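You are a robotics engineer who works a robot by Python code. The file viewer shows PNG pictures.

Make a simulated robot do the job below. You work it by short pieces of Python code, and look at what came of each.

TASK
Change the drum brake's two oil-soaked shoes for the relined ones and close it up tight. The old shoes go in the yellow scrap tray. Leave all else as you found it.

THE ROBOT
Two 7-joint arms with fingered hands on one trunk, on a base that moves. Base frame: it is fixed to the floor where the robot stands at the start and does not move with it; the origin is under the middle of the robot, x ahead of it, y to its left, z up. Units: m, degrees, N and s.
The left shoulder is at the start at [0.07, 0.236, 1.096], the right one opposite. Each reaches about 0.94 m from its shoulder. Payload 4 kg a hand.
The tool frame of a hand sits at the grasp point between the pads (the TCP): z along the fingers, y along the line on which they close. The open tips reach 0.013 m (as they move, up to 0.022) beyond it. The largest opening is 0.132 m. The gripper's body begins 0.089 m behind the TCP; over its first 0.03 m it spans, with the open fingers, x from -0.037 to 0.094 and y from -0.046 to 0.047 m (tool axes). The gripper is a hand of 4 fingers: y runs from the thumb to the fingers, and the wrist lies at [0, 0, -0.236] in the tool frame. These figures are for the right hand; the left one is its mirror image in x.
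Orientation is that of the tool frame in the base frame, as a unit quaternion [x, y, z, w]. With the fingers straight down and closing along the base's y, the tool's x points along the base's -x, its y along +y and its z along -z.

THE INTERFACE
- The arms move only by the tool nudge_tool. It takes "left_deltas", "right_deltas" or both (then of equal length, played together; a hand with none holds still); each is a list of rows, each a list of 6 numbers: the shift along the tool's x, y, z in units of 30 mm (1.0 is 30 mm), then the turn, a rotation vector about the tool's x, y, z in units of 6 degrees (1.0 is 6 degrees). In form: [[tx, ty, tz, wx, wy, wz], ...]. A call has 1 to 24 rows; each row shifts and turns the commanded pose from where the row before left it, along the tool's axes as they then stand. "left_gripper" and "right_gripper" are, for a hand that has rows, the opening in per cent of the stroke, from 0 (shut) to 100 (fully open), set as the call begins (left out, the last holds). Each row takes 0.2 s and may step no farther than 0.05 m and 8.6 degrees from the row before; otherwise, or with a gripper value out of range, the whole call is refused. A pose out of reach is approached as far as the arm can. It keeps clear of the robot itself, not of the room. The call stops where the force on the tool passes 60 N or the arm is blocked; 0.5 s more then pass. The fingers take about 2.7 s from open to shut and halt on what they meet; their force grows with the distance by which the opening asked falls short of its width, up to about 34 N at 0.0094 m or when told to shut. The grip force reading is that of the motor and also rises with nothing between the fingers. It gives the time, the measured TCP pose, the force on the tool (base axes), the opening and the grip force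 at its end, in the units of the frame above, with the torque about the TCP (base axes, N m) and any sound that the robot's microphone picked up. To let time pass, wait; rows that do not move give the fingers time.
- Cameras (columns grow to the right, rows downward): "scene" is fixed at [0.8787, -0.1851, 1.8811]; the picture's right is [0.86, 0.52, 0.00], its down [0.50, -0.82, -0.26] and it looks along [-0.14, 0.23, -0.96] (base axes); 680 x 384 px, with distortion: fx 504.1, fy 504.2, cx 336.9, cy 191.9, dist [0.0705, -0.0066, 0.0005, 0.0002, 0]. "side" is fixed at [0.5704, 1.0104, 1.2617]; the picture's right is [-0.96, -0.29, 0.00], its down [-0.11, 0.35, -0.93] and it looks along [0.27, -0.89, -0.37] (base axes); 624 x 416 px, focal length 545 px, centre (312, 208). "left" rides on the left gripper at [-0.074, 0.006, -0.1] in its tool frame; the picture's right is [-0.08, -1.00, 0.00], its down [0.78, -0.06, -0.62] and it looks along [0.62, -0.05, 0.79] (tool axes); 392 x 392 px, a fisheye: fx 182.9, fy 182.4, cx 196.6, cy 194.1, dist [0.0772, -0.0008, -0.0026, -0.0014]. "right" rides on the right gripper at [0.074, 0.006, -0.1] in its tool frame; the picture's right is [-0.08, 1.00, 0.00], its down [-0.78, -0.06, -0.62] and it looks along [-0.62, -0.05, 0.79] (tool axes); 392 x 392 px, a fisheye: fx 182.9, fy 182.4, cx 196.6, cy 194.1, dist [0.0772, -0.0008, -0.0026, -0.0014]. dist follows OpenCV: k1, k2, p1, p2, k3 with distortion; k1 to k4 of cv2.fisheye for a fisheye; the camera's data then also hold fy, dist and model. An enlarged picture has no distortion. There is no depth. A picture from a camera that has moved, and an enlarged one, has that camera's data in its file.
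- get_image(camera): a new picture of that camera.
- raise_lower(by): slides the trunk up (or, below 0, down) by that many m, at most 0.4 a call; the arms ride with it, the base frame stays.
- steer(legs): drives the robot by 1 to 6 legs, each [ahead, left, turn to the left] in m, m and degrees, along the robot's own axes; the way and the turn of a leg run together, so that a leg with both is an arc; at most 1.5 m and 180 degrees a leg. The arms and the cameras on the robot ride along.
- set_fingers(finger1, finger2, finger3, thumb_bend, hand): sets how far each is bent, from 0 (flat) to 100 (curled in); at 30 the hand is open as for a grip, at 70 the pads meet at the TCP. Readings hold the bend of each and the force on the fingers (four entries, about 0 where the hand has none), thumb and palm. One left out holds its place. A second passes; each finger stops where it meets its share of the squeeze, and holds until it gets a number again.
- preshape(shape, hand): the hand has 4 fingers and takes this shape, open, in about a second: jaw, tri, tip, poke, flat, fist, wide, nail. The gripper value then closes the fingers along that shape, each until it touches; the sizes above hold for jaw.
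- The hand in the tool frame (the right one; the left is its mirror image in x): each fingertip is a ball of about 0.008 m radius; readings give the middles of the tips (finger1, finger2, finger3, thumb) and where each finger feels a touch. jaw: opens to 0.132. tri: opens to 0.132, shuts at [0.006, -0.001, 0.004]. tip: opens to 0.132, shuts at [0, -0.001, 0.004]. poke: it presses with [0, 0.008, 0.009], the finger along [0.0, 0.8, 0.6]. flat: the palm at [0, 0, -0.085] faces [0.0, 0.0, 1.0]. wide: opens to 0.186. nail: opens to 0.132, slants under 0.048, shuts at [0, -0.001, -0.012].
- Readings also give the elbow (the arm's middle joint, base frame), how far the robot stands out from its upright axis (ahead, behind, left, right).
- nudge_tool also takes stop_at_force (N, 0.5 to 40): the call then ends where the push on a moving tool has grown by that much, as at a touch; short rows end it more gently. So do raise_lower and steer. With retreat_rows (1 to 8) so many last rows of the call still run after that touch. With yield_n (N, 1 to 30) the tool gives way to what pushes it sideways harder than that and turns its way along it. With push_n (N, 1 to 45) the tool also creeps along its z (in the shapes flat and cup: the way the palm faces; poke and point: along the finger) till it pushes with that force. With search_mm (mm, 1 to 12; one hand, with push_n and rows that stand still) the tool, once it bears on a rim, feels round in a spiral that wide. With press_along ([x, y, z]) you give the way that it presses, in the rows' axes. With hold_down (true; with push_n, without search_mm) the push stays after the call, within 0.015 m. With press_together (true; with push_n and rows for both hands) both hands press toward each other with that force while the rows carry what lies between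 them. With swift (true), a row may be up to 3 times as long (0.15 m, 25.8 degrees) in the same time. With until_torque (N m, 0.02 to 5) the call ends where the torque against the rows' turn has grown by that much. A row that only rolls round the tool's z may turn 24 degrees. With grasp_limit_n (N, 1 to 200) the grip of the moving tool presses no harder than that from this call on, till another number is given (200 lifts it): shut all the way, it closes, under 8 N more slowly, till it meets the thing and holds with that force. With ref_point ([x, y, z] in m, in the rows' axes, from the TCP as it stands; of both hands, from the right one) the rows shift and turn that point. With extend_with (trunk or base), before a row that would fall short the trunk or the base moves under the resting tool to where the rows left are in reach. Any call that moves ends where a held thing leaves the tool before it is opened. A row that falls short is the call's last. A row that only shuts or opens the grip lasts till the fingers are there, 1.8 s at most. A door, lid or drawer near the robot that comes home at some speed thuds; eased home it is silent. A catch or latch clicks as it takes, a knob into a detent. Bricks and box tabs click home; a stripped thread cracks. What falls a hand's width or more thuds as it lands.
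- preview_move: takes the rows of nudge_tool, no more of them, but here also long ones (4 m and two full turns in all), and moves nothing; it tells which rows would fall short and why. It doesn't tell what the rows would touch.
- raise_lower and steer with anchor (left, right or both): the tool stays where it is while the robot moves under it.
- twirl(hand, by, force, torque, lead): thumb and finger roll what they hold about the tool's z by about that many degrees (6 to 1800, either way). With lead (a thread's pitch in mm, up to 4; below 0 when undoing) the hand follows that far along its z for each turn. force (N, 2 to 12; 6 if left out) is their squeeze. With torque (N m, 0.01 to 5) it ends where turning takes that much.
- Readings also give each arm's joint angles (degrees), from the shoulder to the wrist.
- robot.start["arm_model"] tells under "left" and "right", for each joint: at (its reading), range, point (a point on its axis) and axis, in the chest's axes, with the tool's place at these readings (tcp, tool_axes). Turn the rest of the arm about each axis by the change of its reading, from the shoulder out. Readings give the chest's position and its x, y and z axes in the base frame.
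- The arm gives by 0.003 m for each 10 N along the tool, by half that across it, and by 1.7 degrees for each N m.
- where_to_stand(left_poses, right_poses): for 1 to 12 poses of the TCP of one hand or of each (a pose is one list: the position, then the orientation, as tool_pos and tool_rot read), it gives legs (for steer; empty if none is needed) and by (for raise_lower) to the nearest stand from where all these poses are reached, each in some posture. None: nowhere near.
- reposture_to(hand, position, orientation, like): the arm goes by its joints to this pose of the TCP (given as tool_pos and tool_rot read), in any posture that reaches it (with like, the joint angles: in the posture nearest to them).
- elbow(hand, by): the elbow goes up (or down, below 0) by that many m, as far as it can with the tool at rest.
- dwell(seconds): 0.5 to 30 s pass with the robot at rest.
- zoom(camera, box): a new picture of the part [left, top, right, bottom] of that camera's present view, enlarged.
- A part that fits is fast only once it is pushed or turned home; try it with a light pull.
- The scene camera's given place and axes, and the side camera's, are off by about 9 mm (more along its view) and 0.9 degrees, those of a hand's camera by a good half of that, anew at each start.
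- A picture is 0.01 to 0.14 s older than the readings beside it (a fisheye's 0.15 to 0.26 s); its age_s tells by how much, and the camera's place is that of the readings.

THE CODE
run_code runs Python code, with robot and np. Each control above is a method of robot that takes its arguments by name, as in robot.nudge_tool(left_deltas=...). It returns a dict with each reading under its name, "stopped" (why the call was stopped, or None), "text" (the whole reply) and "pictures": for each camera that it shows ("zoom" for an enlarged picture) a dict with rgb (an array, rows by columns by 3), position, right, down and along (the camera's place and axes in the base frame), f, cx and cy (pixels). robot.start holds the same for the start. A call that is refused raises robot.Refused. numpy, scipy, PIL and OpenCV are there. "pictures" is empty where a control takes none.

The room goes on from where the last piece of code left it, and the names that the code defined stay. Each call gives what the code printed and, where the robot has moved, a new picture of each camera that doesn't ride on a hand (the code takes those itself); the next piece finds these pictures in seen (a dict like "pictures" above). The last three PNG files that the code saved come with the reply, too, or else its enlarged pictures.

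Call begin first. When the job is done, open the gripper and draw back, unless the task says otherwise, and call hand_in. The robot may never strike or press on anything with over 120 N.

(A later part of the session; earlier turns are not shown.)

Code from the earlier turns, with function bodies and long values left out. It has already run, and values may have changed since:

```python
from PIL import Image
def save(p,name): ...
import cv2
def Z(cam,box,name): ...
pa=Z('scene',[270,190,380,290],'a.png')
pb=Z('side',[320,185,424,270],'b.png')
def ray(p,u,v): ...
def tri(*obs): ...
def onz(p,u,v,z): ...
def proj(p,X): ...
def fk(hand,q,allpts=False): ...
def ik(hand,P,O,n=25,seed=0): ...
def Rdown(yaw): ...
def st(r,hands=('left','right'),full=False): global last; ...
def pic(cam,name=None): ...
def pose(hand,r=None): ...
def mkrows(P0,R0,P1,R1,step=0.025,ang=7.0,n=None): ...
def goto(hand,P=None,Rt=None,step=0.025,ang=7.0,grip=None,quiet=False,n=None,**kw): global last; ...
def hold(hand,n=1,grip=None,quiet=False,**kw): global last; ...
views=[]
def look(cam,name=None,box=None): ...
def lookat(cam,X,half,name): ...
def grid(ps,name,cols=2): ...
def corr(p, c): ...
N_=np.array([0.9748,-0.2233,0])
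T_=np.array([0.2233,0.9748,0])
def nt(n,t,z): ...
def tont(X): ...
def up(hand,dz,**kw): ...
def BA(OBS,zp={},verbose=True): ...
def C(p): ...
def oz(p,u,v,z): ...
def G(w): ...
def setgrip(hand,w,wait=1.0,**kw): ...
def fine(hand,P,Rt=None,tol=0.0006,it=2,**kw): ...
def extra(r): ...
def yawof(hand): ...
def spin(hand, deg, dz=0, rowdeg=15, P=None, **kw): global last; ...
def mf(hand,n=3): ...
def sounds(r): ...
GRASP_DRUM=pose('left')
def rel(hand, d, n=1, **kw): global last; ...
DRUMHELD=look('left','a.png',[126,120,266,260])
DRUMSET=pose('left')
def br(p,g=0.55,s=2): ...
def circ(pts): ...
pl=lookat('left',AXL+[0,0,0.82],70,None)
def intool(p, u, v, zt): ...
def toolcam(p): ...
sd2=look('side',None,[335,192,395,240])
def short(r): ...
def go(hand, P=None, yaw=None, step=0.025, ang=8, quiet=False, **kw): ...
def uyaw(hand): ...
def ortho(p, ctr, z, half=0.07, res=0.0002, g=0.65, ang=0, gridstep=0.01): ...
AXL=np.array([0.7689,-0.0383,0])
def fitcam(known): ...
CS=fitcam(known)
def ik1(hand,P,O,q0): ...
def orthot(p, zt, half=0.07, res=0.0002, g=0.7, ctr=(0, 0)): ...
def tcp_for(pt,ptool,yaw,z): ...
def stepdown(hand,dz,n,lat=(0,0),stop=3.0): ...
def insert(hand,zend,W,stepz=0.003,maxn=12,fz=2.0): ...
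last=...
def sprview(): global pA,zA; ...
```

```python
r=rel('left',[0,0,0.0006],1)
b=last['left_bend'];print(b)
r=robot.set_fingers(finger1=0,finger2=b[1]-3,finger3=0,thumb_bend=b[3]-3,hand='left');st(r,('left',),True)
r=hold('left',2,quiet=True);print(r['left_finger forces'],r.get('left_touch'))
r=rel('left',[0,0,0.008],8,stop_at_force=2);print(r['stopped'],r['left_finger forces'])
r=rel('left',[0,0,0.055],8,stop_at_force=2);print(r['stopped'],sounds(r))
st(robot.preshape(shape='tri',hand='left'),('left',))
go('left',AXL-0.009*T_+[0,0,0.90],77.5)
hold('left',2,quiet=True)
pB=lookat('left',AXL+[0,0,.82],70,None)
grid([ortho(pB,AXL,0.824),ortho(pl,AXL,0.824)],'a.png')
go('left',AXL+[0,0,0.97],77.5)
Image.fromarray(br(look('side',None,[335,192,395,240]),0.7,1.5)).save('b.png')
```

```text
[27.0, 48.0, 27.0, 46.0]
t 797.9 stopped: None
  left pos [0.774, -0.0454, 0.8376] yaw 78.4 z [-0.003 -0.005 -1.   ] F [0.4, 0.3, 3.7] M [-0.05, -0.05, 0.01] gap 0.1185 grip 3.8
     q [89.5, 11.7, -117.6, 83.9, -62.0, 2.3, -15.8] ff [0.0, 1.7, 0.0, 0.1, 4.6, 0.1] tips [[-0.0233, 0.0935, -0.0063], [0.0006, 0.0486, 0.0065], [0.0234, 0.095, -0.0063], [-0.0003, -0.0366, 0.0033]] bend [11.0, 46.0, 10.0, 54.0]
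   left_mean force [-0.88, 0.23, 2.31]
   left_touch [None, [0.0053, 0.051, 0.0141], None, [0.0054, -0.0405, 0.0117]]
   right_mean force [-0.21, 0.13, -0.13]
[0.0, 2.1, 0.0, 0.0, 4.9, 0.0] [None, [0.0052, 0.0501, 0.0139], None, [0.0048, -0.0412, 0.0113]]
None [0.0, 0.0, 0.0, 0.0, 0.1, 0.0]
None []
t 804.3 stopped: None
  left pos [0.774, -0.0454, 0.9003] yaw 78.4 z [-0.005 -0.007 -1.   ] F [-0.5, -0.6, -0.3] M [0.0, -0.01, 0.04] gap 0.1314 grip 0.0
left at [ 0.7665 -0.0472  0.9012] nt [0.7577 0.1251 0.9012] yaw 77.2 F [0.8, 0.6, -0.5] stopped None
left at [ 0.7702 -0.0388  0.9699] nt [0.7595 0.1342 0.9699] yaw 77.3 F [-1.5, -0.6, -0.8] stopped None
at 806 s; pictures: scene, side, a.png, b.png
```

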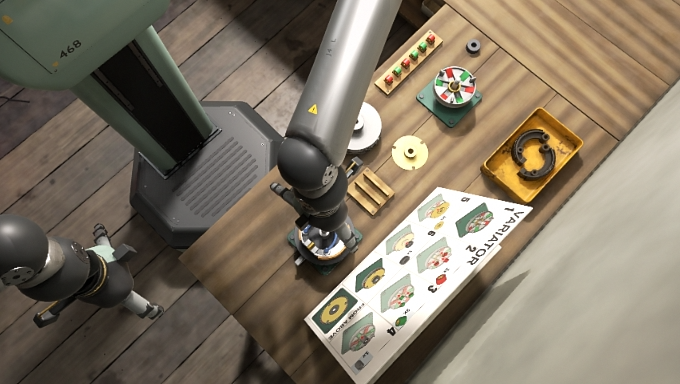

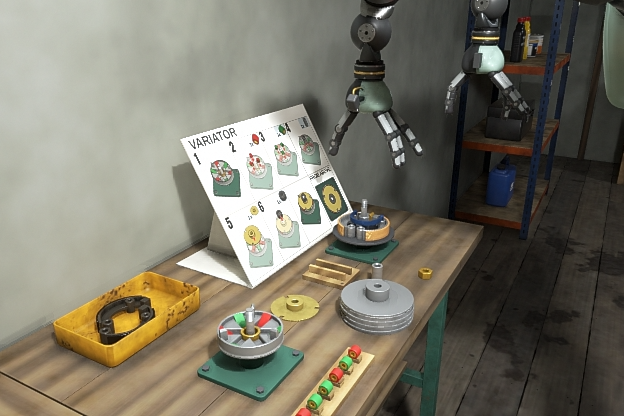

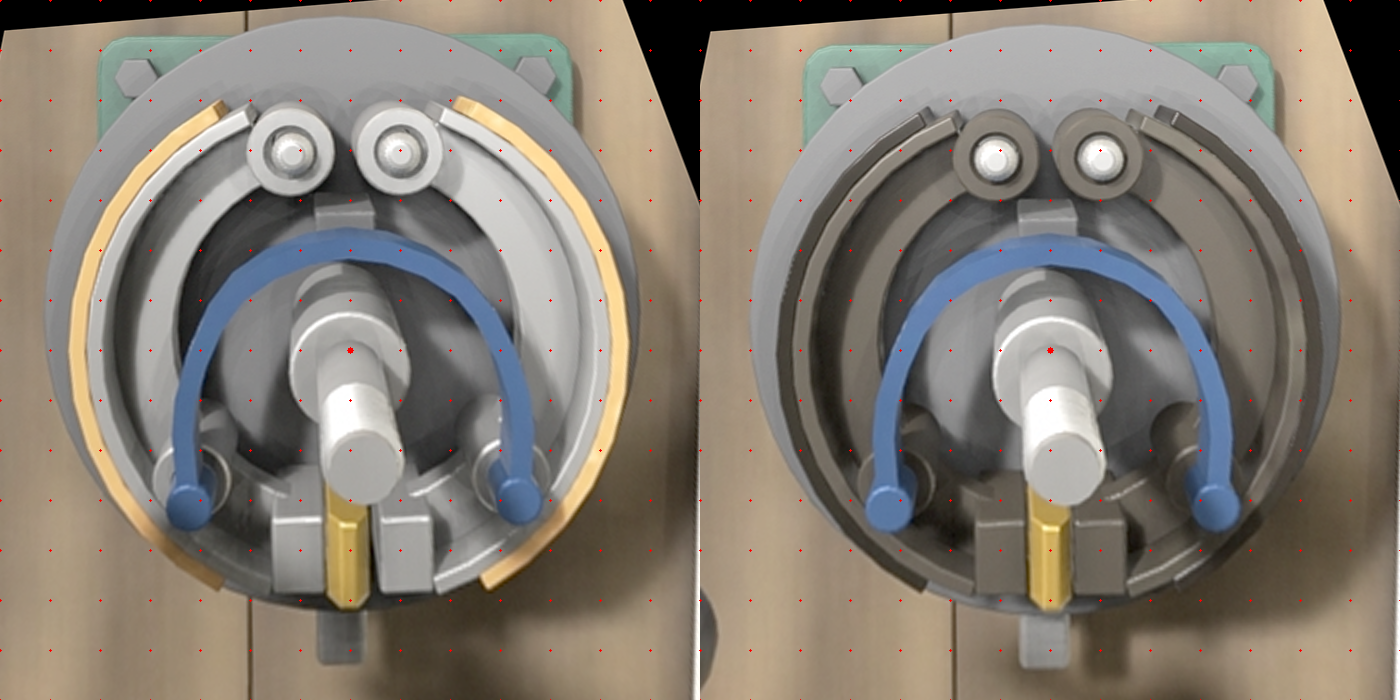

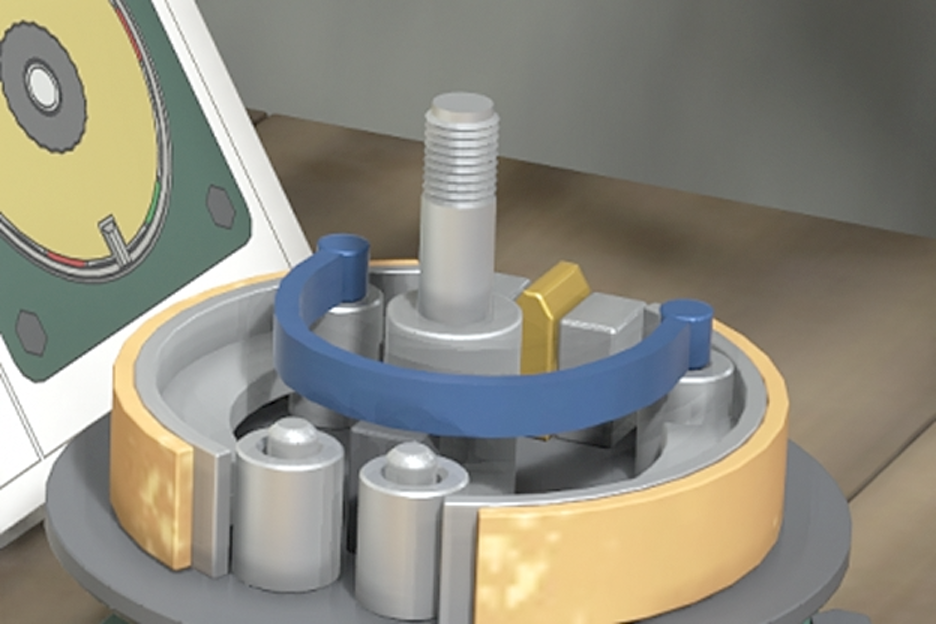

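```python
st(robot.preshape(shape='tip',hand='left'),('left',))
setgrip('left',0.124)
PS=AXL-0.005*T_-0.001*N_
fine('left',PS+[0,0,0.86],77.5)
r=goto('left',PS+[0,0,0.825],77.5,step=0.003,stop_at_force=2)
if not r['stopped']:
    setgrip('left',0.0,grasp_limit_n=4)
    print(last.get('left_touch'),mf('left'))
    setgrip('left',0.124)
r=rel('left',[0,0,0.04],8,stop_at_force=2);print(r['stopped'])
go('left',AXL-0.02*T_+[0,0,0.90],77.5)
hold('left',2,quiet=True)
pB=lookat('left',AXL+[0,0,.82],60,None)
Image.fromarray(ortho(pB,AXL,0.824)).save('a.png')
go('left',AXL+[0,0,0.97],77.5,quiet=True)
Image.fromarray(br(look('side',None,[335,192,395,240]),0.7,1.5)).save('b.png')
st(robot.preshape(shape='tri',hand='left'),('left',))
setgrip('left',0.058)
go('left',DRUMSET[0]*[1,1,0]+[0,0,0.97],77)
fine('left',DRUMSET[0]*[1,1,0]+[0,0,0.86],77)
hold('left',2,quiet=True)
pD=look('left',None,[106,70,286,250]);zA=pose('left')[0][2]
Image.fromarray(orthot(pD,zA-0.8185)).save('c.png')
print(DRUMSET[0],GRASP_DRUM[0])
```

```text
t 807.4 stopped: None
  left pos [0.7702, -0.0392, 0.9692] yaw 77.3 z [-0.007  0.005 -1.   ] F [0.1, 0.3, 0.1] M [-0.02, 0.02, -0.01] gap 0.1313 grip 0.0
gap 0.1219 grip 0.1 ff [0.0, 0.0, 0.0, 0.1, 0.0, 0.1] tips [[-0.0234, 0.1017, -0.0123], [-0.0001, 0.0704, 0.0051], [0.0231, 0.1021, -0.0138], [0.0004, -0.071, 0.0041]] F [-0.4, 0.5, 0.3] M [0.0, -0.03, 0.0]
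t 811.3 stopped: None
  left pos [0.7669, -0.0427, 0.8598] yaw 77.4 z [-0.006 -0.005 -1.   ] F [-0.7, 0.5, -1.0] M [0.03, 0.02, -0.03] gap 0.1219 grip 0.0
   left joints allow a turn about the tool's z of [170.0, -190.0]
t 814.2 stopped: None
  left pos [0.7677, -0.0421, 0.8253] yaw 77.5 z [ 0.003  0.003 -1.   ] F [-0.4, 0.1, 0.6] M [0.01, -0.03, 0.0] gap 0.1219 grip 0.1
   left joints allow a turn about the tool's z of [170.0, -200.0]
gap 0.1027 grip 3.7 ff [0.0, 4.7, 0.0, 0.1, 2.4, 0.0] tips [[-0.0231, 0.0876, -0.0013], [0.0005, 0.0579, 0.0048], [0.0227, 0.0879, -0.0015], [0.0, -0.0637, 0.0031]] F [-3.1, -0.2, -0.5] M [-0.01, -0.02, -0.02]
[None, [-0.0006, 0.0532, 0.0055], None, [-0.0005, -0.0552, 0.0028]] [-2.56  0.    0.33]
gap 0.1246 grip 0.0 ff [0.1, 0.1, 0.0, 0.0, 0.0, 0.0] tips [[-0.0224, 0.099, -0.0091], [0.0006, 0.0698, 0.0056], [0.0237, 0.0992, -0.0096], [0.0002, -0.0719, 0.0037]] F [-0.1, -0.2, -0.6] M [0.01, 0.0, 0.01]
None
left at [ 0.7656 -0.0586  0.8996] nt [0.7594 0.1138 0.8996] yaw 77.8 F [0.3, 0.4, 0.8] stopped None
t 828.4 stopped: None
  left pos [0.7703, -0.0379, 0.9718] yaw 77.4 z [ 0.002  0.001 -1.   ] F [-0.5, -0.3, 0.0] M [0.0, 0.01, 0.01] gap 0.1317 grip 0.0
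gap 0.0577 grip 0.1 ff [0.0, 0.0, 0.0, 0.0, 0.1, 0.0] tips [[-0.0232, 0.0367, 0.0044], [-0.0007, 0.0371, 0.0056], [0.0231, 0.1018, -0.0111], [-0.0001, -0.0389, 0.005]] F [-0.4, -0.5, -0.5] M [0.03, 0.01, 0.01]
left at [0.6893 0.2132 0.9665] nt [0.6243 0.3617 0.9665] yaw 76.8 F [-0.3, -0.3, -0.2] stopped None
t 837.4 stopped: None
  left pos [0.6903, 0.2115, 0.8596] yaw 77.4 z [ 0.003  0.005 -1.   ] F [-0.3, 0.0, -0.2] M [0.02, -0.01, 0.01] gap 0.0577 grip 0.1
   left joints allow a turn about the tool's z of [150.0, -200.0]
[0.6904 0.2119 0.8148] [ 0.7662 -0.0437  0.8554]
at 838 s; pictures: scene, side, a.png, b.png, c.png
```

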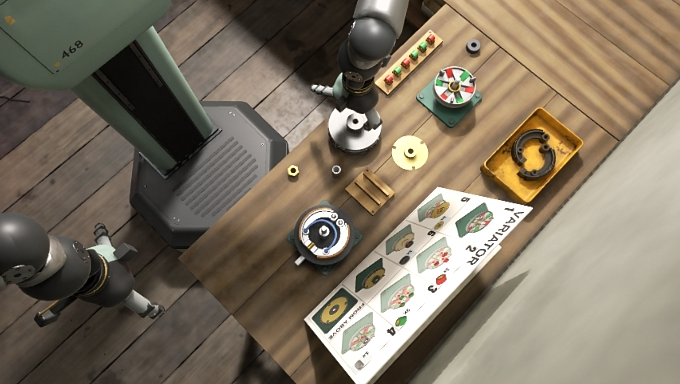

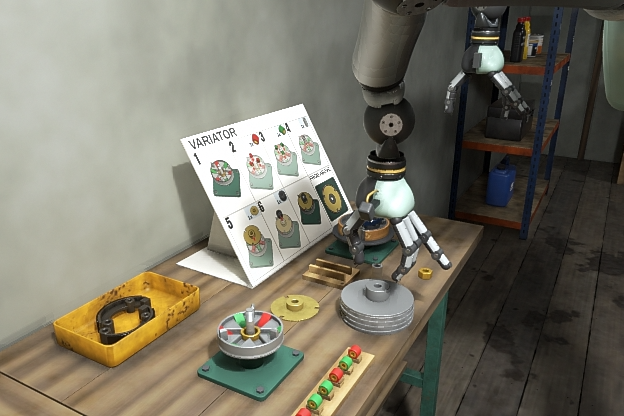

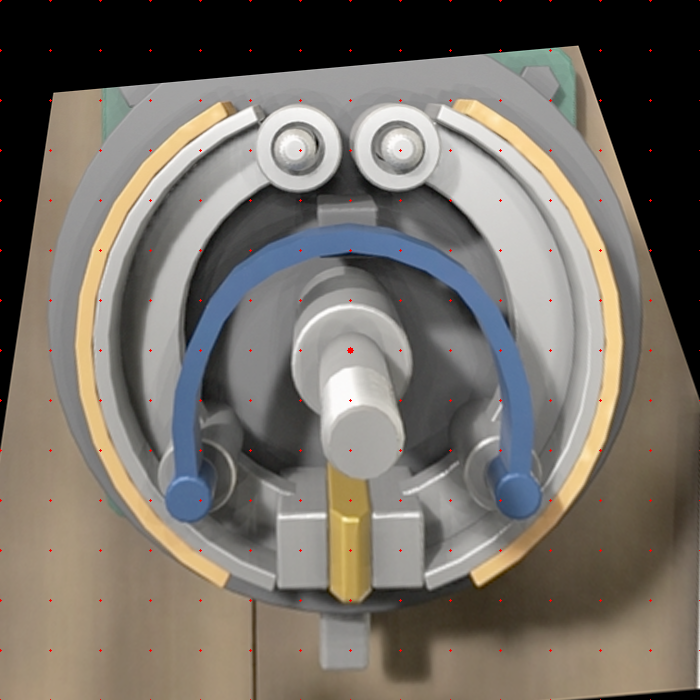

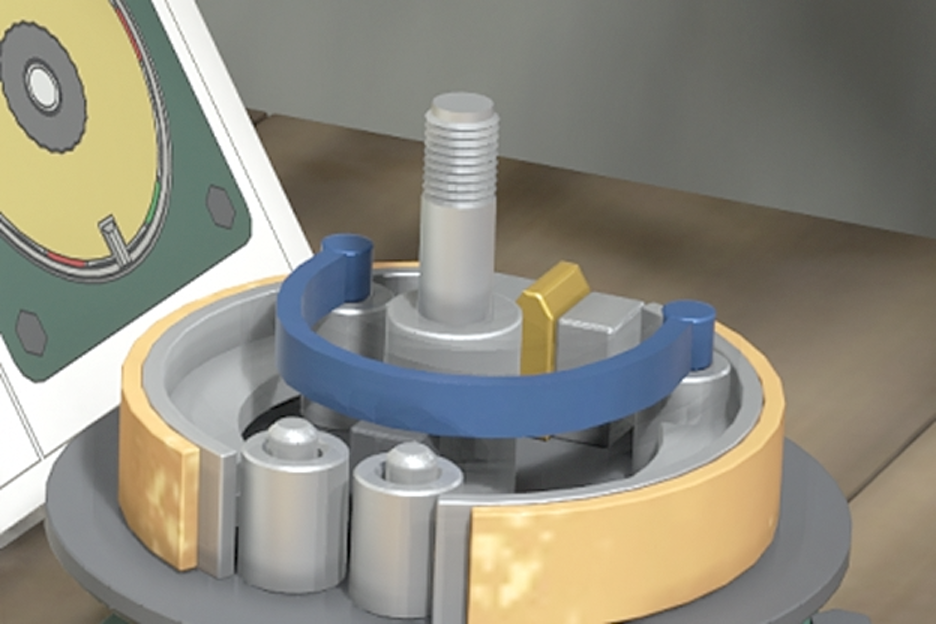

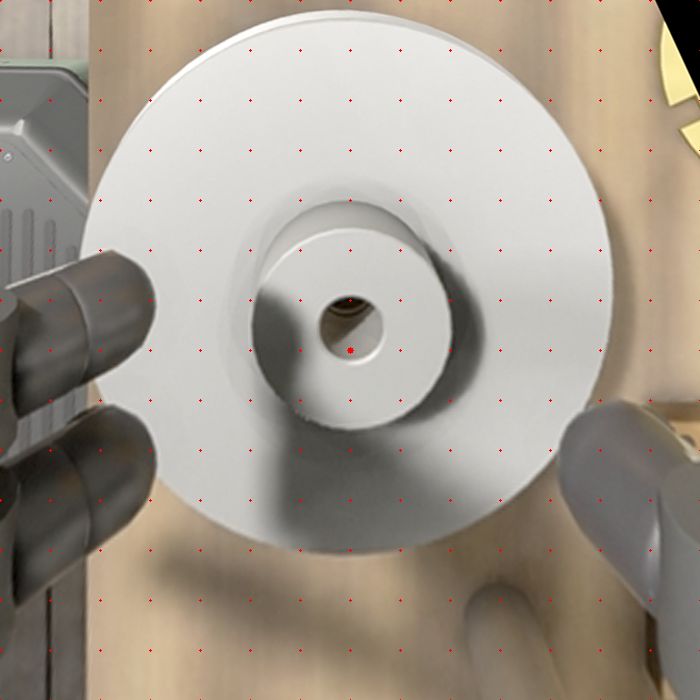

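```python
r=rel('left',-0.001*T_+0.0*N_+[0,0,-0.0445],15,stop_at_force=2.5);print(pose('left')[0],r['stopped'])
setgrip('left',0.0,grasp_limit_n=22)
print(last.get('left_touch'),mf('left'),pose('left')[0]);ZD=pose('left')[0][2]
pA=look('left',None,[126,120,266,260])
r=rel('left',[0,0,0.02],10,stop_at_force=8);print(pose('left')[0],r['stopped'],mf('left'),last.get('left_touch'))
r=rel('left',[0,0,0.12],10)
pB=look('left',None,[126,120,266,260])
grid([orthot(pA,-0.004,0.04),orthot(pB,-0.004,0.04),orthot(DRUMHELD,-0.004,0.04)],'a.png',3)
```

```text
[0.69   0.2117 0.8136] None
gap 0.0315 grip 15.9 ff [6.2, 7.0, 0.1, 0.0, 13.3, 0.0] tips [[-0.0225, 0.0138, 0.0055], [0.0001, 0.023, 0.0046], [0.0223, 0.08, 0.0031], [-0.0001, -0.0277, 0.0035]] F [0.5, -0.1, 0.3] M [-0.04, -0.01, 0.02]
[[-0.0191, 0.0102, 0.0052], [-0.0001, 0.0177, 0.0046], None, [0.0001, -0.0225, 0.0033]] [ 0.46  0.19 -0.17] [0.6902 0.2114 0.8133]
[0.6905 0.2101 0.834 ] None [-0.07  0.07 -3.54] [[-0.0189, 0.0101, 0.0049], [-0.0002, 0.0178, 0.0051], None, [0.0006, -0.0211, 0.0033]]
at 851 s; pictures: scene, side, a.png
```

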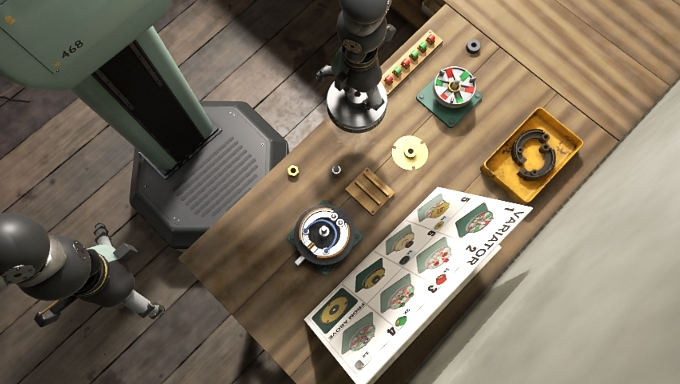

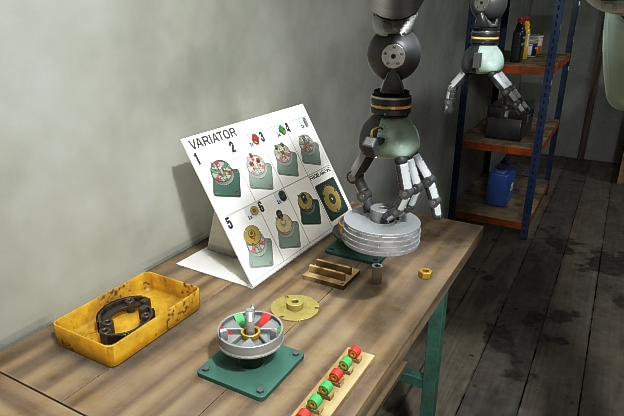

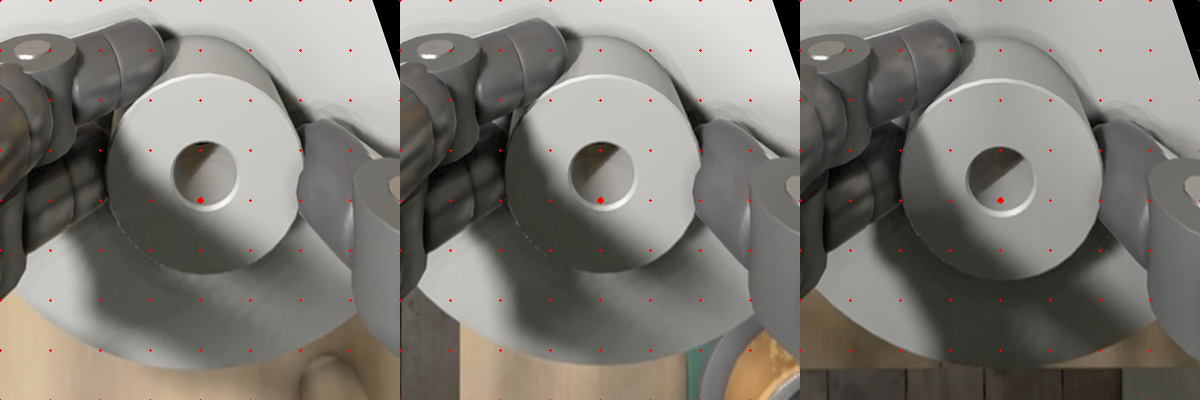

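```python
PDI=np.array([0.7672,-0.0440,0])
go('left',PDI+[0,0,0.955],77.1,step=0.012)
fine('left',PDI+[0,0,0.94],77.1,step=0.006)
r=goto('left',PDI+[0,0,0.899],77.1,step=0.003,stop_at_force=2.5)
print(mf('left'))
Image.fromarray(br(look('side',None,[320,170,410,255]),0.7,1.5)).save('b.png')
pA=look('left',None,[166,150,236,220]);Image.fromarray(br(pA,0.7,1.5)).save('a.png')
look('scene','c.png',[280,195,370,285]);
```

```text
left at [ 0.7673 -0.0412  0.9541] nt [0.7572 0.1312 0.9541] yaw 77.1 F [0.7, -0.4, -3.3] stopped None
t 858.0 stopped: None
  left pos [0.7664, -0.0431, 0.9387] yaw 76.9 z [ 0.001  0.006 -1.   ] F [-0.2, 0.1, -2.8] M [-0.02, 0.01, -0.02] gap 0.0289 grip 22.1
   left_touch [[-0.0196, 0.0092, 0.0057], [0.0003, 0.0176, 0.0052], None, [0.0001, -0.0214, 0.0037]]
   left joints allow a turn about the tool's z of [170.0, -190.0]
t 861.2 stopped: None
  left pos [0.7692, -0.0458, 0.9008] yaw 77.5 z [ 0.002  0.001 -1.   ] F [-0.3, 0.5, -3.8] M [0.02, 0.02, 0.03] gap 0.0289 grip 21.2
   left_touch [[-0.0192, 0.0096, 0.0064], [0.0003, 0.0185, 0.0053], None, [0.0003, -0.0212, 0.0026]]
   left joints allow a turn about the tool's z of [170.0, -190.0]
[-0.41 -0.11 -3.84]
at 862 s; pictures: scene, side, b.png, a.png, c.png
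```

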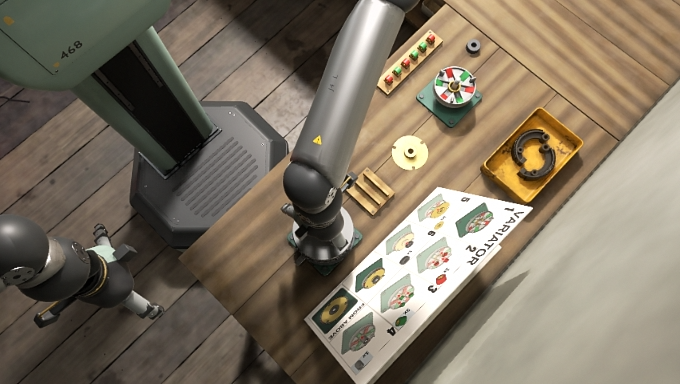

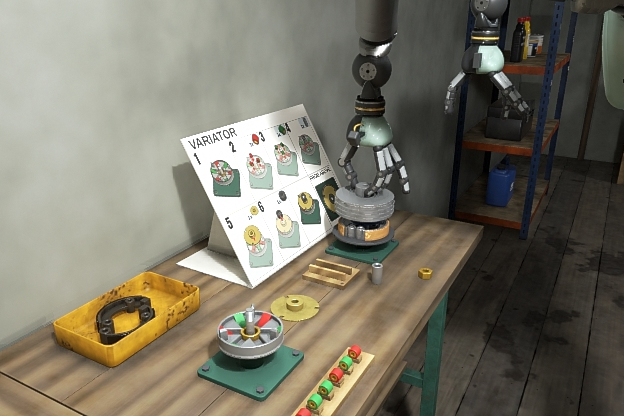

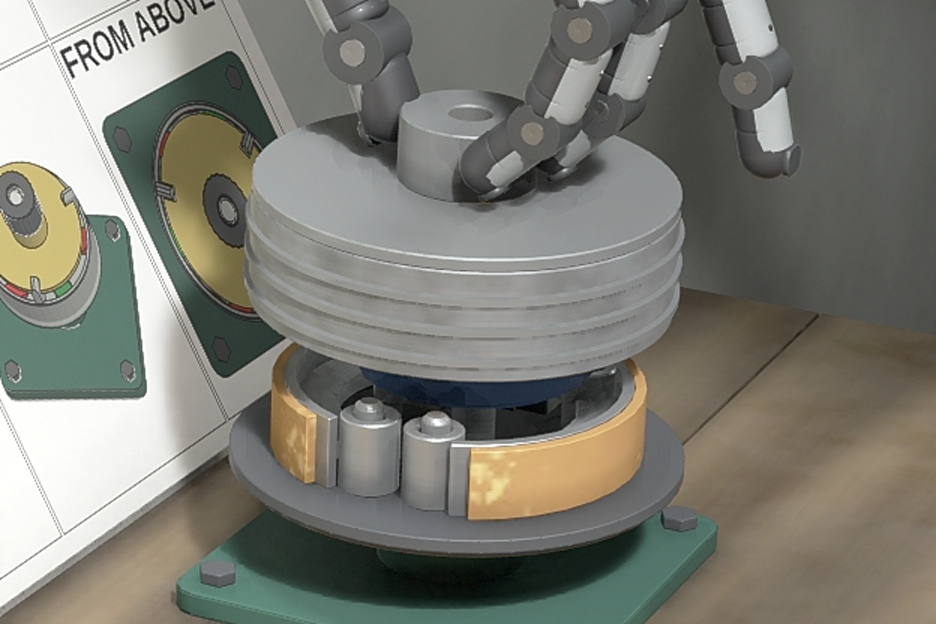

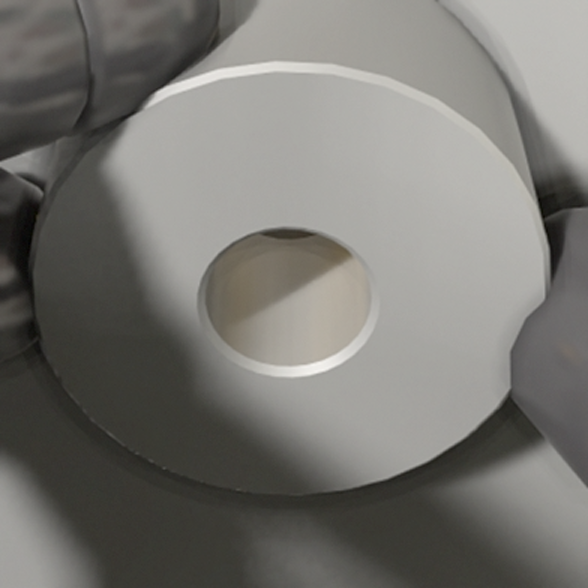

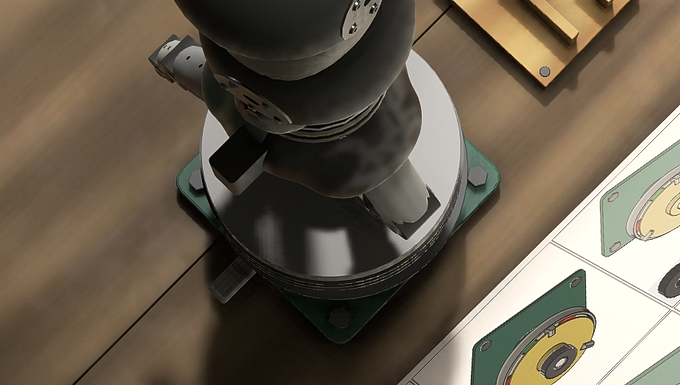

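```python
p=corr(views[-1],CS)
stud=onz(p,335.5,141,0.8735);print('stud',tont(stud))
print('plate',circ([tont(onz(p,u,v,0.804)) for u,v in ((208,170),(338,41),(466,170),(338,299))]))
big=look('scene',None,[295,205,355,262]);pb_=corr(big,CS)
im=br(big,0.7,2).copy()
for zz,rr,col in ((0.887,0.0605,(255,0,0)),):
    for a in np.radians(np.arange(0,360,6)):
        u,v=proj(pb_,np.array([stud[0]+rr*np.cos(a),stud[1]+rr*np.sin(a),zz]));cv2.circle(im,(int(2*u+.5),int(2*v+.5)),1,col,-1)
Image.fromarray(im).save('a.png')
```

```text
stud [0.7583 0.1341 0.8735]
plate (array([0.7586, 0.1341]), np.float64(0.0663816202294244), array([-0.0005,  0.0004, -0.0005,  0.0005]))
at 862 s; pictures: a.png
```

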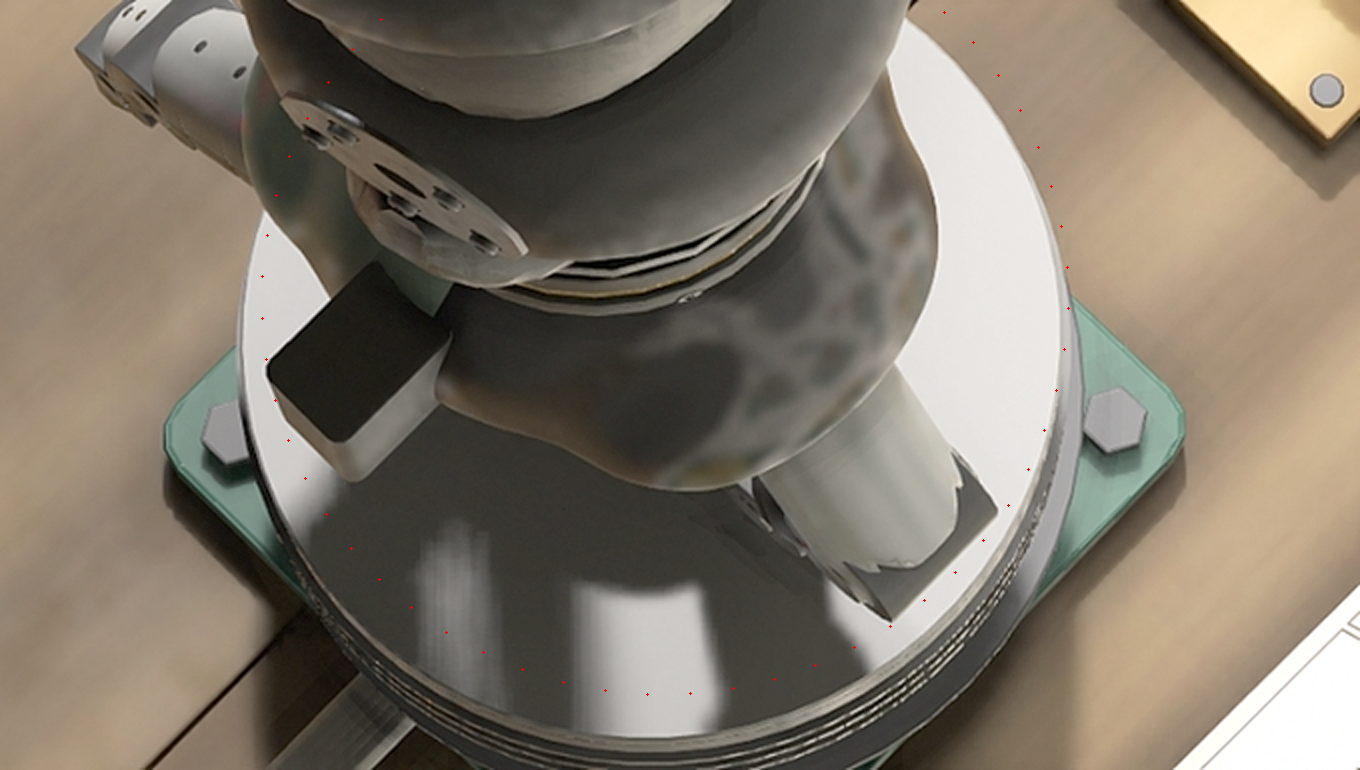

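```python
p0=corr(pa,CS)
print('seated face',circ([tont(onz(p0,u,v,0.842)) for u,v in ((225,159),(448,159),(336,48),(336,270))]),'nut',tont(onz(p0,336,146,0.876)))
pts=[(243,320),(1061,330),(650,737),(262,215),(1000,120),(930,45),(310,560),(1000,540),(870,672),(450,690)]
for zz in (0.887,): print('now',circ([tont(onz(pb_,u/2,v/2,zz)) for u,v in pts]))
print('bolts',[tont(onz(pb_,u/2,v/2,0.771)) for u,v in ((1114,420),(233,430))],[tont(onz(p0,u,v,0.771)) for u,v in ((463,178),(213,181))])
print(tont(pose('left')[0]),{k:v for k,v in big.items() if k!='rgb'})
```

```text
seated face (array([0.7584, 0.1343]), np.float64(0.061538540972701054), array([-0.0003, -0.0003,  0.0003,  0.0003])) nut [0.7587 0.1339 0.876 ]
now (array([0.7609, 0.1286]), np.float64(0.06124439783543166), array([-0.0001,  0.0003, -0.0001, -0.0001,  0.0005, -0.0004,  0.0001,
       -0.0002, -0.0003,  0.0004]))
bolts [array([0.8091, 0.1877, 0.771 ]), array([0.7069, 0.0824, 0.771 ])] [array([0.8091, 0.1873, 0.771 ]), array([0.7074, 0.0825, 0.771 ])]
[0.7602 0.1272 0.9011] {'position': array([ 0.8787, -0.1851,  1.8811]), 'right': array([0.8553, 0.5181, 0.    ]), 'down': array([ 0.4997, -0.825 , -0.2641]), 'along': array([-0.1368,  0.2259, -0.9645]), 'f': 3413.2, 'cx': 420.4, 'cy': -88.9, 'age_s': 0.038}
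at 862 s; pictures: none, as the robot has not moved
```

```python
sdn=look('side',None,[320,170,410,255])
ks=[(sd2,461/1.5,104/1.5,nt(0.7584,0.1342,0.8735)),(sd2,292/1.5,425/1.5,nt(0.7689,0.1735,0.8275)),(sd2,412/1.5,450/1.5,nt(0.7475,0.1735,0.8275)),(pb,418,270,nt(0.7072,0.0824,0.771)),(pb,111,306,nt(0.8091,0.1875,0.771)),(pb,329,358,nt(0.7068,0.1855,0.771)),(pb,487,118,np.array([0.7013,-0.2487,0.782])),(pb,338,394,np.array([0.7117,0.1025,0.795]))]
CD=fitcam(ks)
q=corr(sdn,CD)
im=br(sdn,0.7,2).copy()
for c_,col in ((nt(0.7584,0.1342,0),(255,0,0)),(nt(0.7609,0.1286,0),(0,255,0))):
    for a in np.radians(np.arange(0,360,5)):
        u,v=proj(q,c_+[0.0613*np.cos(a),0.0613*np.sin(a),0.887]);cv2.circle(im,(int(2*u+.5),int(2*v+.5)),1,col,-1)
    u,v=proj(q,c_+[0,0,0.9055]);cv2.circle(im,(int(2*u+.5),int(2*v+.5)),2,col,-1)
Image.fromarray(im).save('a.png')
pB=look('left',None,[126,120,266,260])
grid([orthot(pB,-0.004,0.04),orthot(DRUMHELD,-0.004,0.04)],'b.png',2)
pE=look('left','c.png')
```

```text
[ 0.0033  0.0013 -0.015   0.0076  0.0009 -0.0042] [ 0.4 -1.4 -0.3  0.2 -0.1  0.4  0.6 -0.1 -0.6  0.4 -0.5 -0.1 -0.1  0.1
  0.7  0.6  0.4  0.1 -1.7  0.5  0.1 -0.3]
at 862 s; pictures: a.png, b.png, c.png
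```

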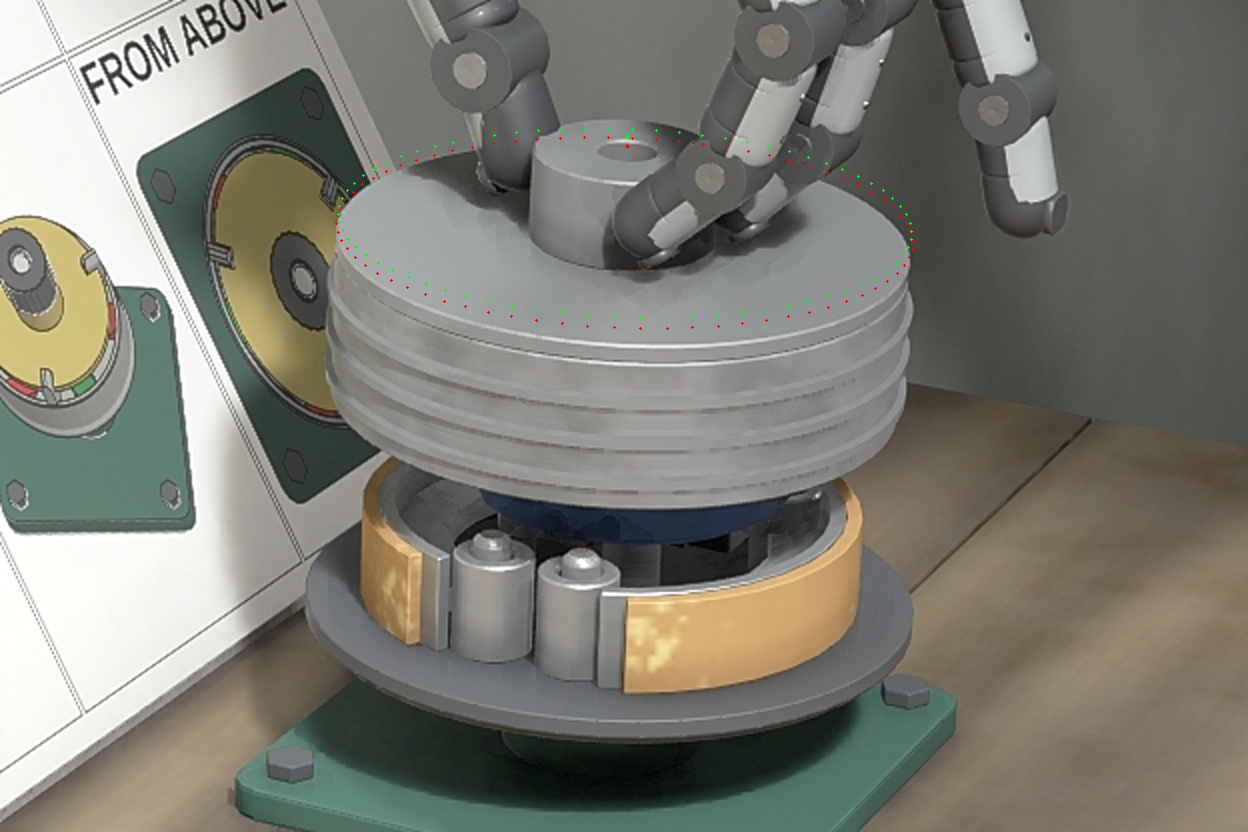

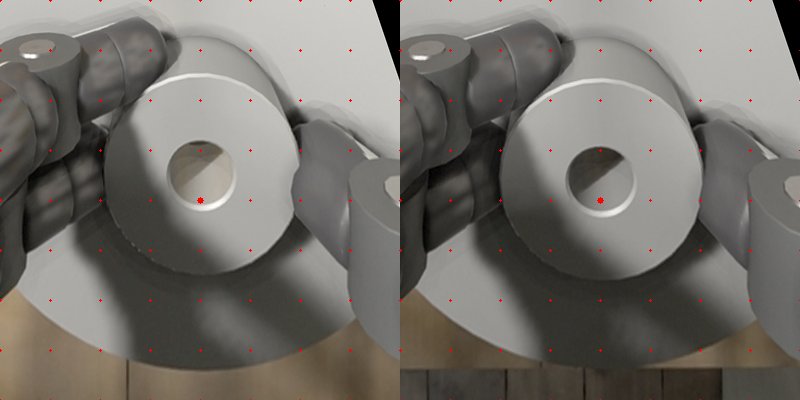

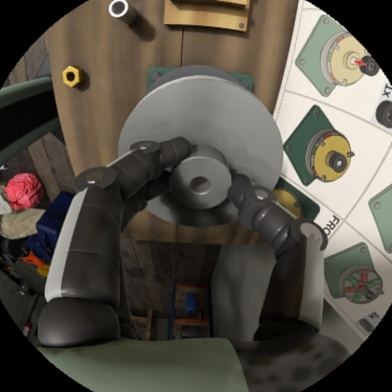

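```python
pF=look('left',None,[136,40,266,170]);zA=pose('left')[0][2]
grid([orthot(pF,zA-0.804,0.06,0.0002,ctr=(-0.06,0)),orthot(pF,zA-0.771,0.06,0.0002,ctr=(-0.06,0))],'a.png')
q0=corr(pb,CD);im=br(pb,0.7,2).copy()
for a in np.radians(np.arange(0,360,5)):
    u,v=proj(q0,nt(0.7584,0.1342,0)+[0.0613*np.cos(a),0.0613*np.sin(a),0.842]);cv2.circle(im,(int(2*u+.5),int(2*v+.5)),1,(255,0,0),-1)
Image.fromarray(im).save('b.png')
```

```text
at 862 s; pictures: a.png, b.png
```

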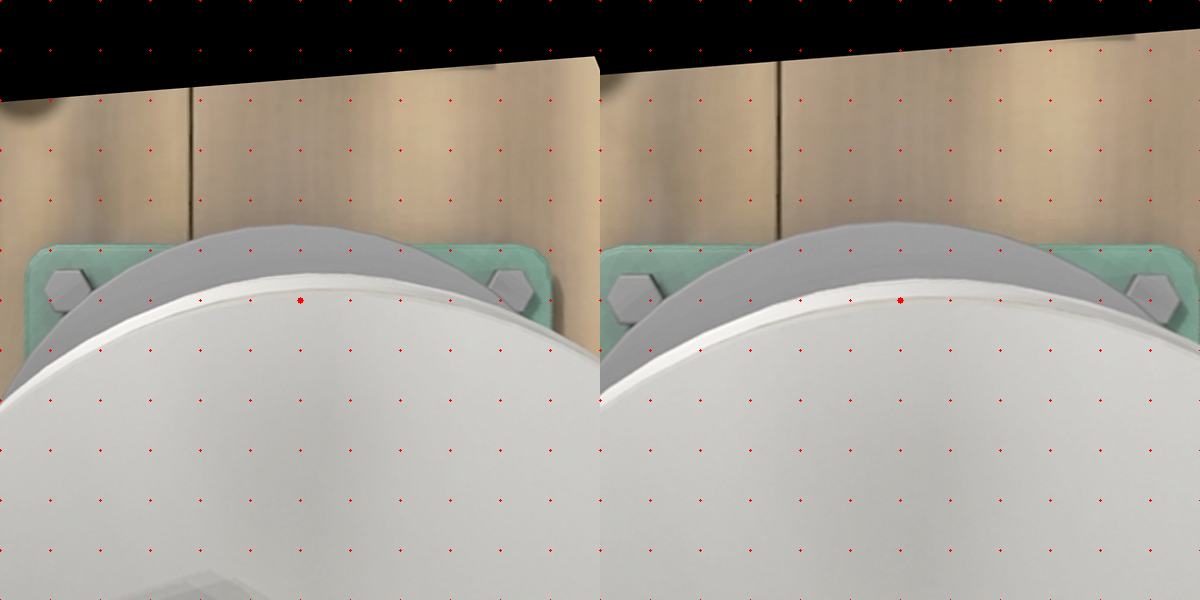

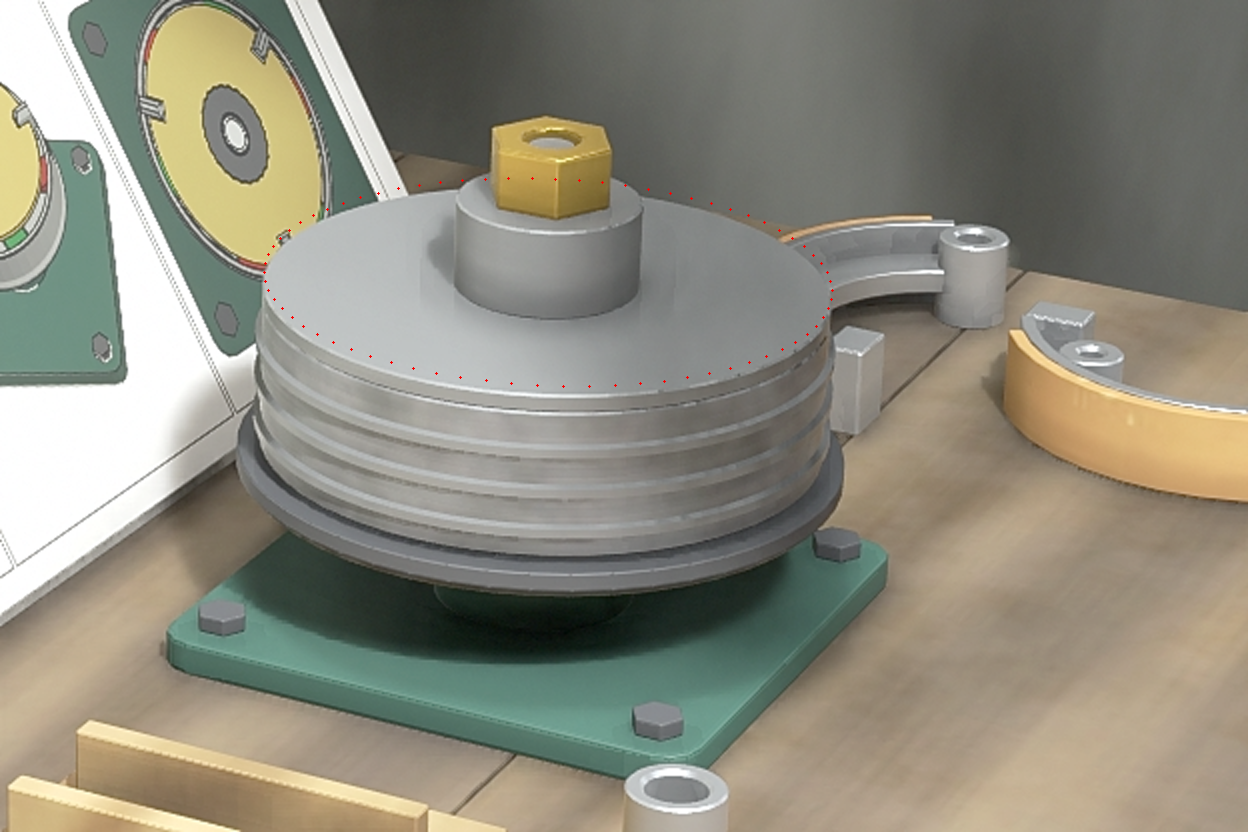

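```python
r,F=stepdown('left',-0.001,3,(-0.0015,0.0042),stop=2.5)
def drumview(zf):
    big=look('scene',None,[295,205,355,262]);pb_=corr(big,CS);im=br(big,0.7,2).copy()
    for a in np.radians(np.arange(0,360,6)):
        u,v=proj(pb_,nt(0.7584,0.1342,zf)+[0.0613*np.cos(a),0.0613*np.sin(a),0]);cv2.circle(im,(int(2*u+.5),int(2*v+.5)),1,(255,0,0),-1)
    Image.fromarray(im).save('a.png')
    sdn=look('side',None,[320,170,410,255]);q=corr(sdn,CD);im=br(sdn,0.7,1.6).copy()
    for a in np.radians(np.arange(0,360,5)):
        u,v=proj(q,nt(0.7584,0.1342,zf)+[0.0613*np.cos(a),0.0613*np.sin(a),0]);cv2.circle(im,(int(1.6*u+.5),int(1.6*v+.5)),1,(255,0,0),-1)
    Image.fromarray(im).save('b.png')
drumview(0.881)
```

```text
nt [0.7577 0.131  0.8997] F nt [-0.11 -0.13 -3.55] M [-0.02  0.03  0.02]  []
at 864 s; pictures: scene, side, a.png, b.png
```

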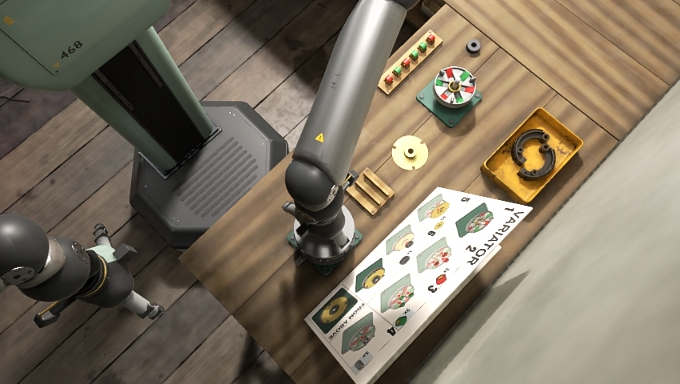

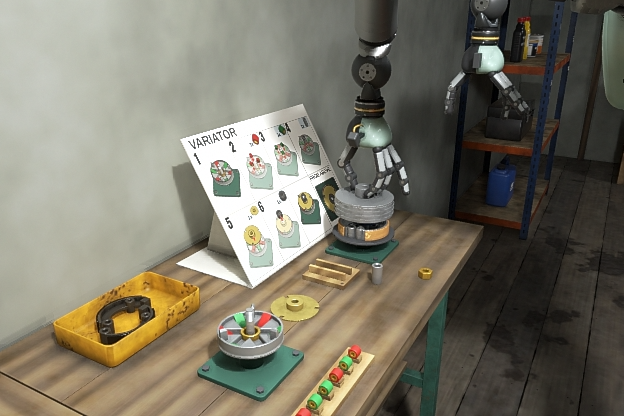

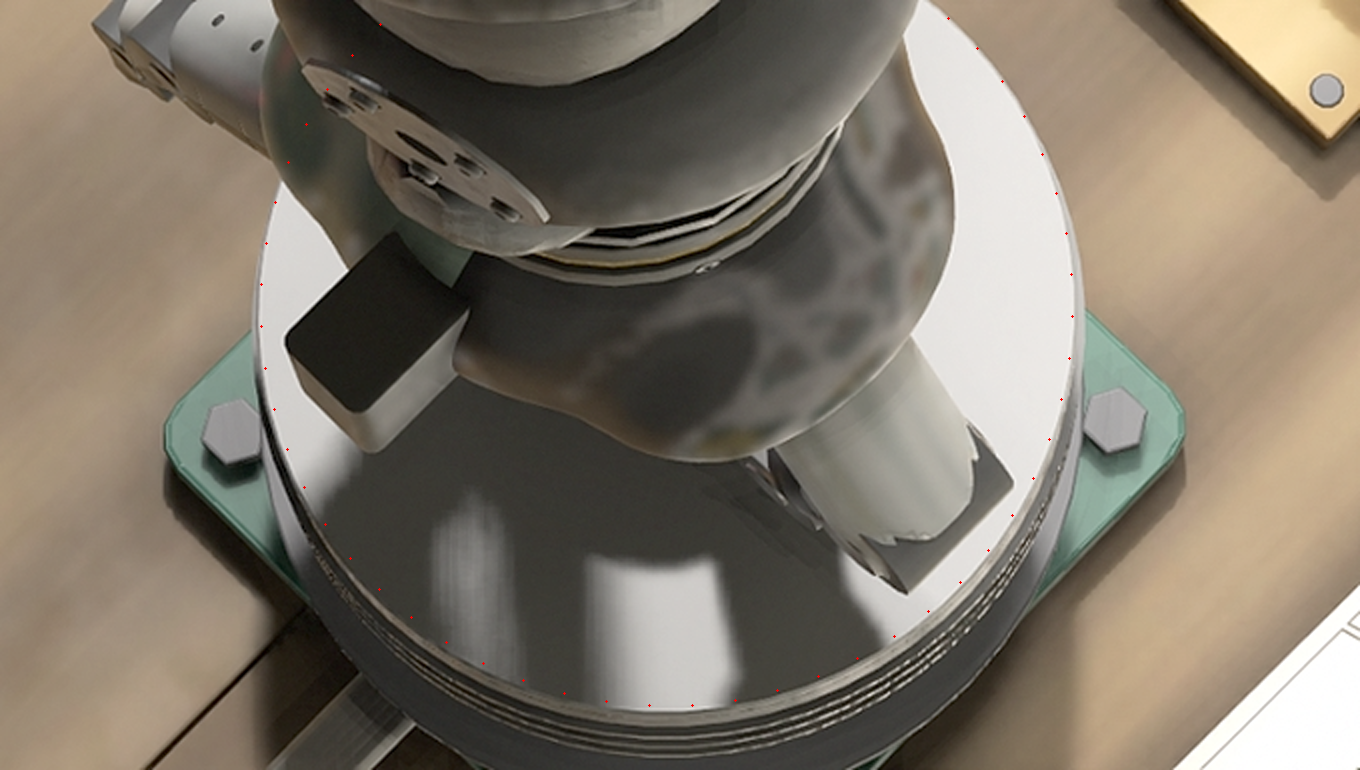

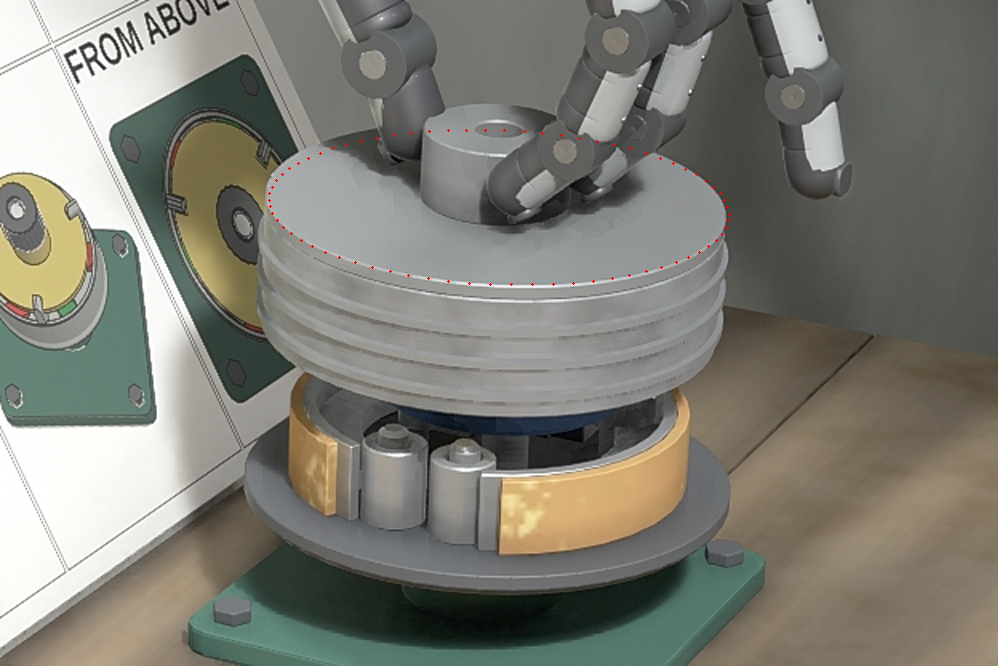

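```python
r,F=stepdown('left',-0.002,3,(-0.0006,0.0003),stop=2.5)
insert('left',0.852,3.6,stepz=0.003,maxn=16,fz=2.5)
zf=pose('left')[0][2]-0.0185
drumview(zf)
```

```text
nt [0.756  0.1324 0.8985] F nt [-0.2   0.06 -3.68] M [-0.03  0.   -0.01]  []
nt [0.7568 0.1312 0.8954] F nt [-0.04 -0.26 -3.49] M [-0.05 -0.02 -0.02]  []
nt [0.7572 0.1309 0.8933] F nt [-0.   -0.27 -3.51] M [-0.02  0.05  0.03]  []
nt [0.7563 0.1323 0.8912] F nt [-0.08 -0.02 -3.67] M [-0.04  0.    0.01]  []
nt [0.7577 0.1316 0.888 ] F nt [ 0.   -0.23 -3.51] M [-0.    0.01 -0.01]  []
nt [0.757  0.132  0.8849] F nt [ 0.89 -0.31 -3.27] M [0.01 0.02 0.  ]  []
nt [0.757  0.1325 0.8803] F nt [ 1.14 -1.24 -3.2 ] M [-0.    0.01  0.01]  []
nt [0.7587 0.1308 0.8792] F nt [-0.16  0.01 -3.5 ] M [-0.01  0.02 -0.01]  []
nt [0.7573 0.1314 0.8769] F nt [ 1.02 -0.24 -3.49] M [-0.01  0.03  0.02]  []
nt [0.7571 0.1312 0.8726] F nt [ 1.66  1.71 -2.65] M [ 0.01  0.01 -0.01]  []
nt [0.757  0.1302 0.8694] F nt [ 1.77  1.89 -2.43] M [0.01 0.03 0.  ]  []
nt [0.7572 0.1306 0.8668] F nt [-0.53  0.75 -3.84] M [ 0.01  0.04 -0.01]  []
nt [0.7581 0.1318 0.8618] F nt [-0.61  0.86 -3.94] M [ 0.01  0.01 -0.05]  []
nt [0.7582 0.1313 0.8576] F nt [-0.26  1.77 -2.38] M [0.02 0.07 0.  ]  []
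nt [0.7583 0.1315 0.8576] F nt [-1.41  0.5  -2.84] M [-0.03  0.02 -0.03] stopped []
at 894 s; pictures: scene, side, a.png, b.png
```

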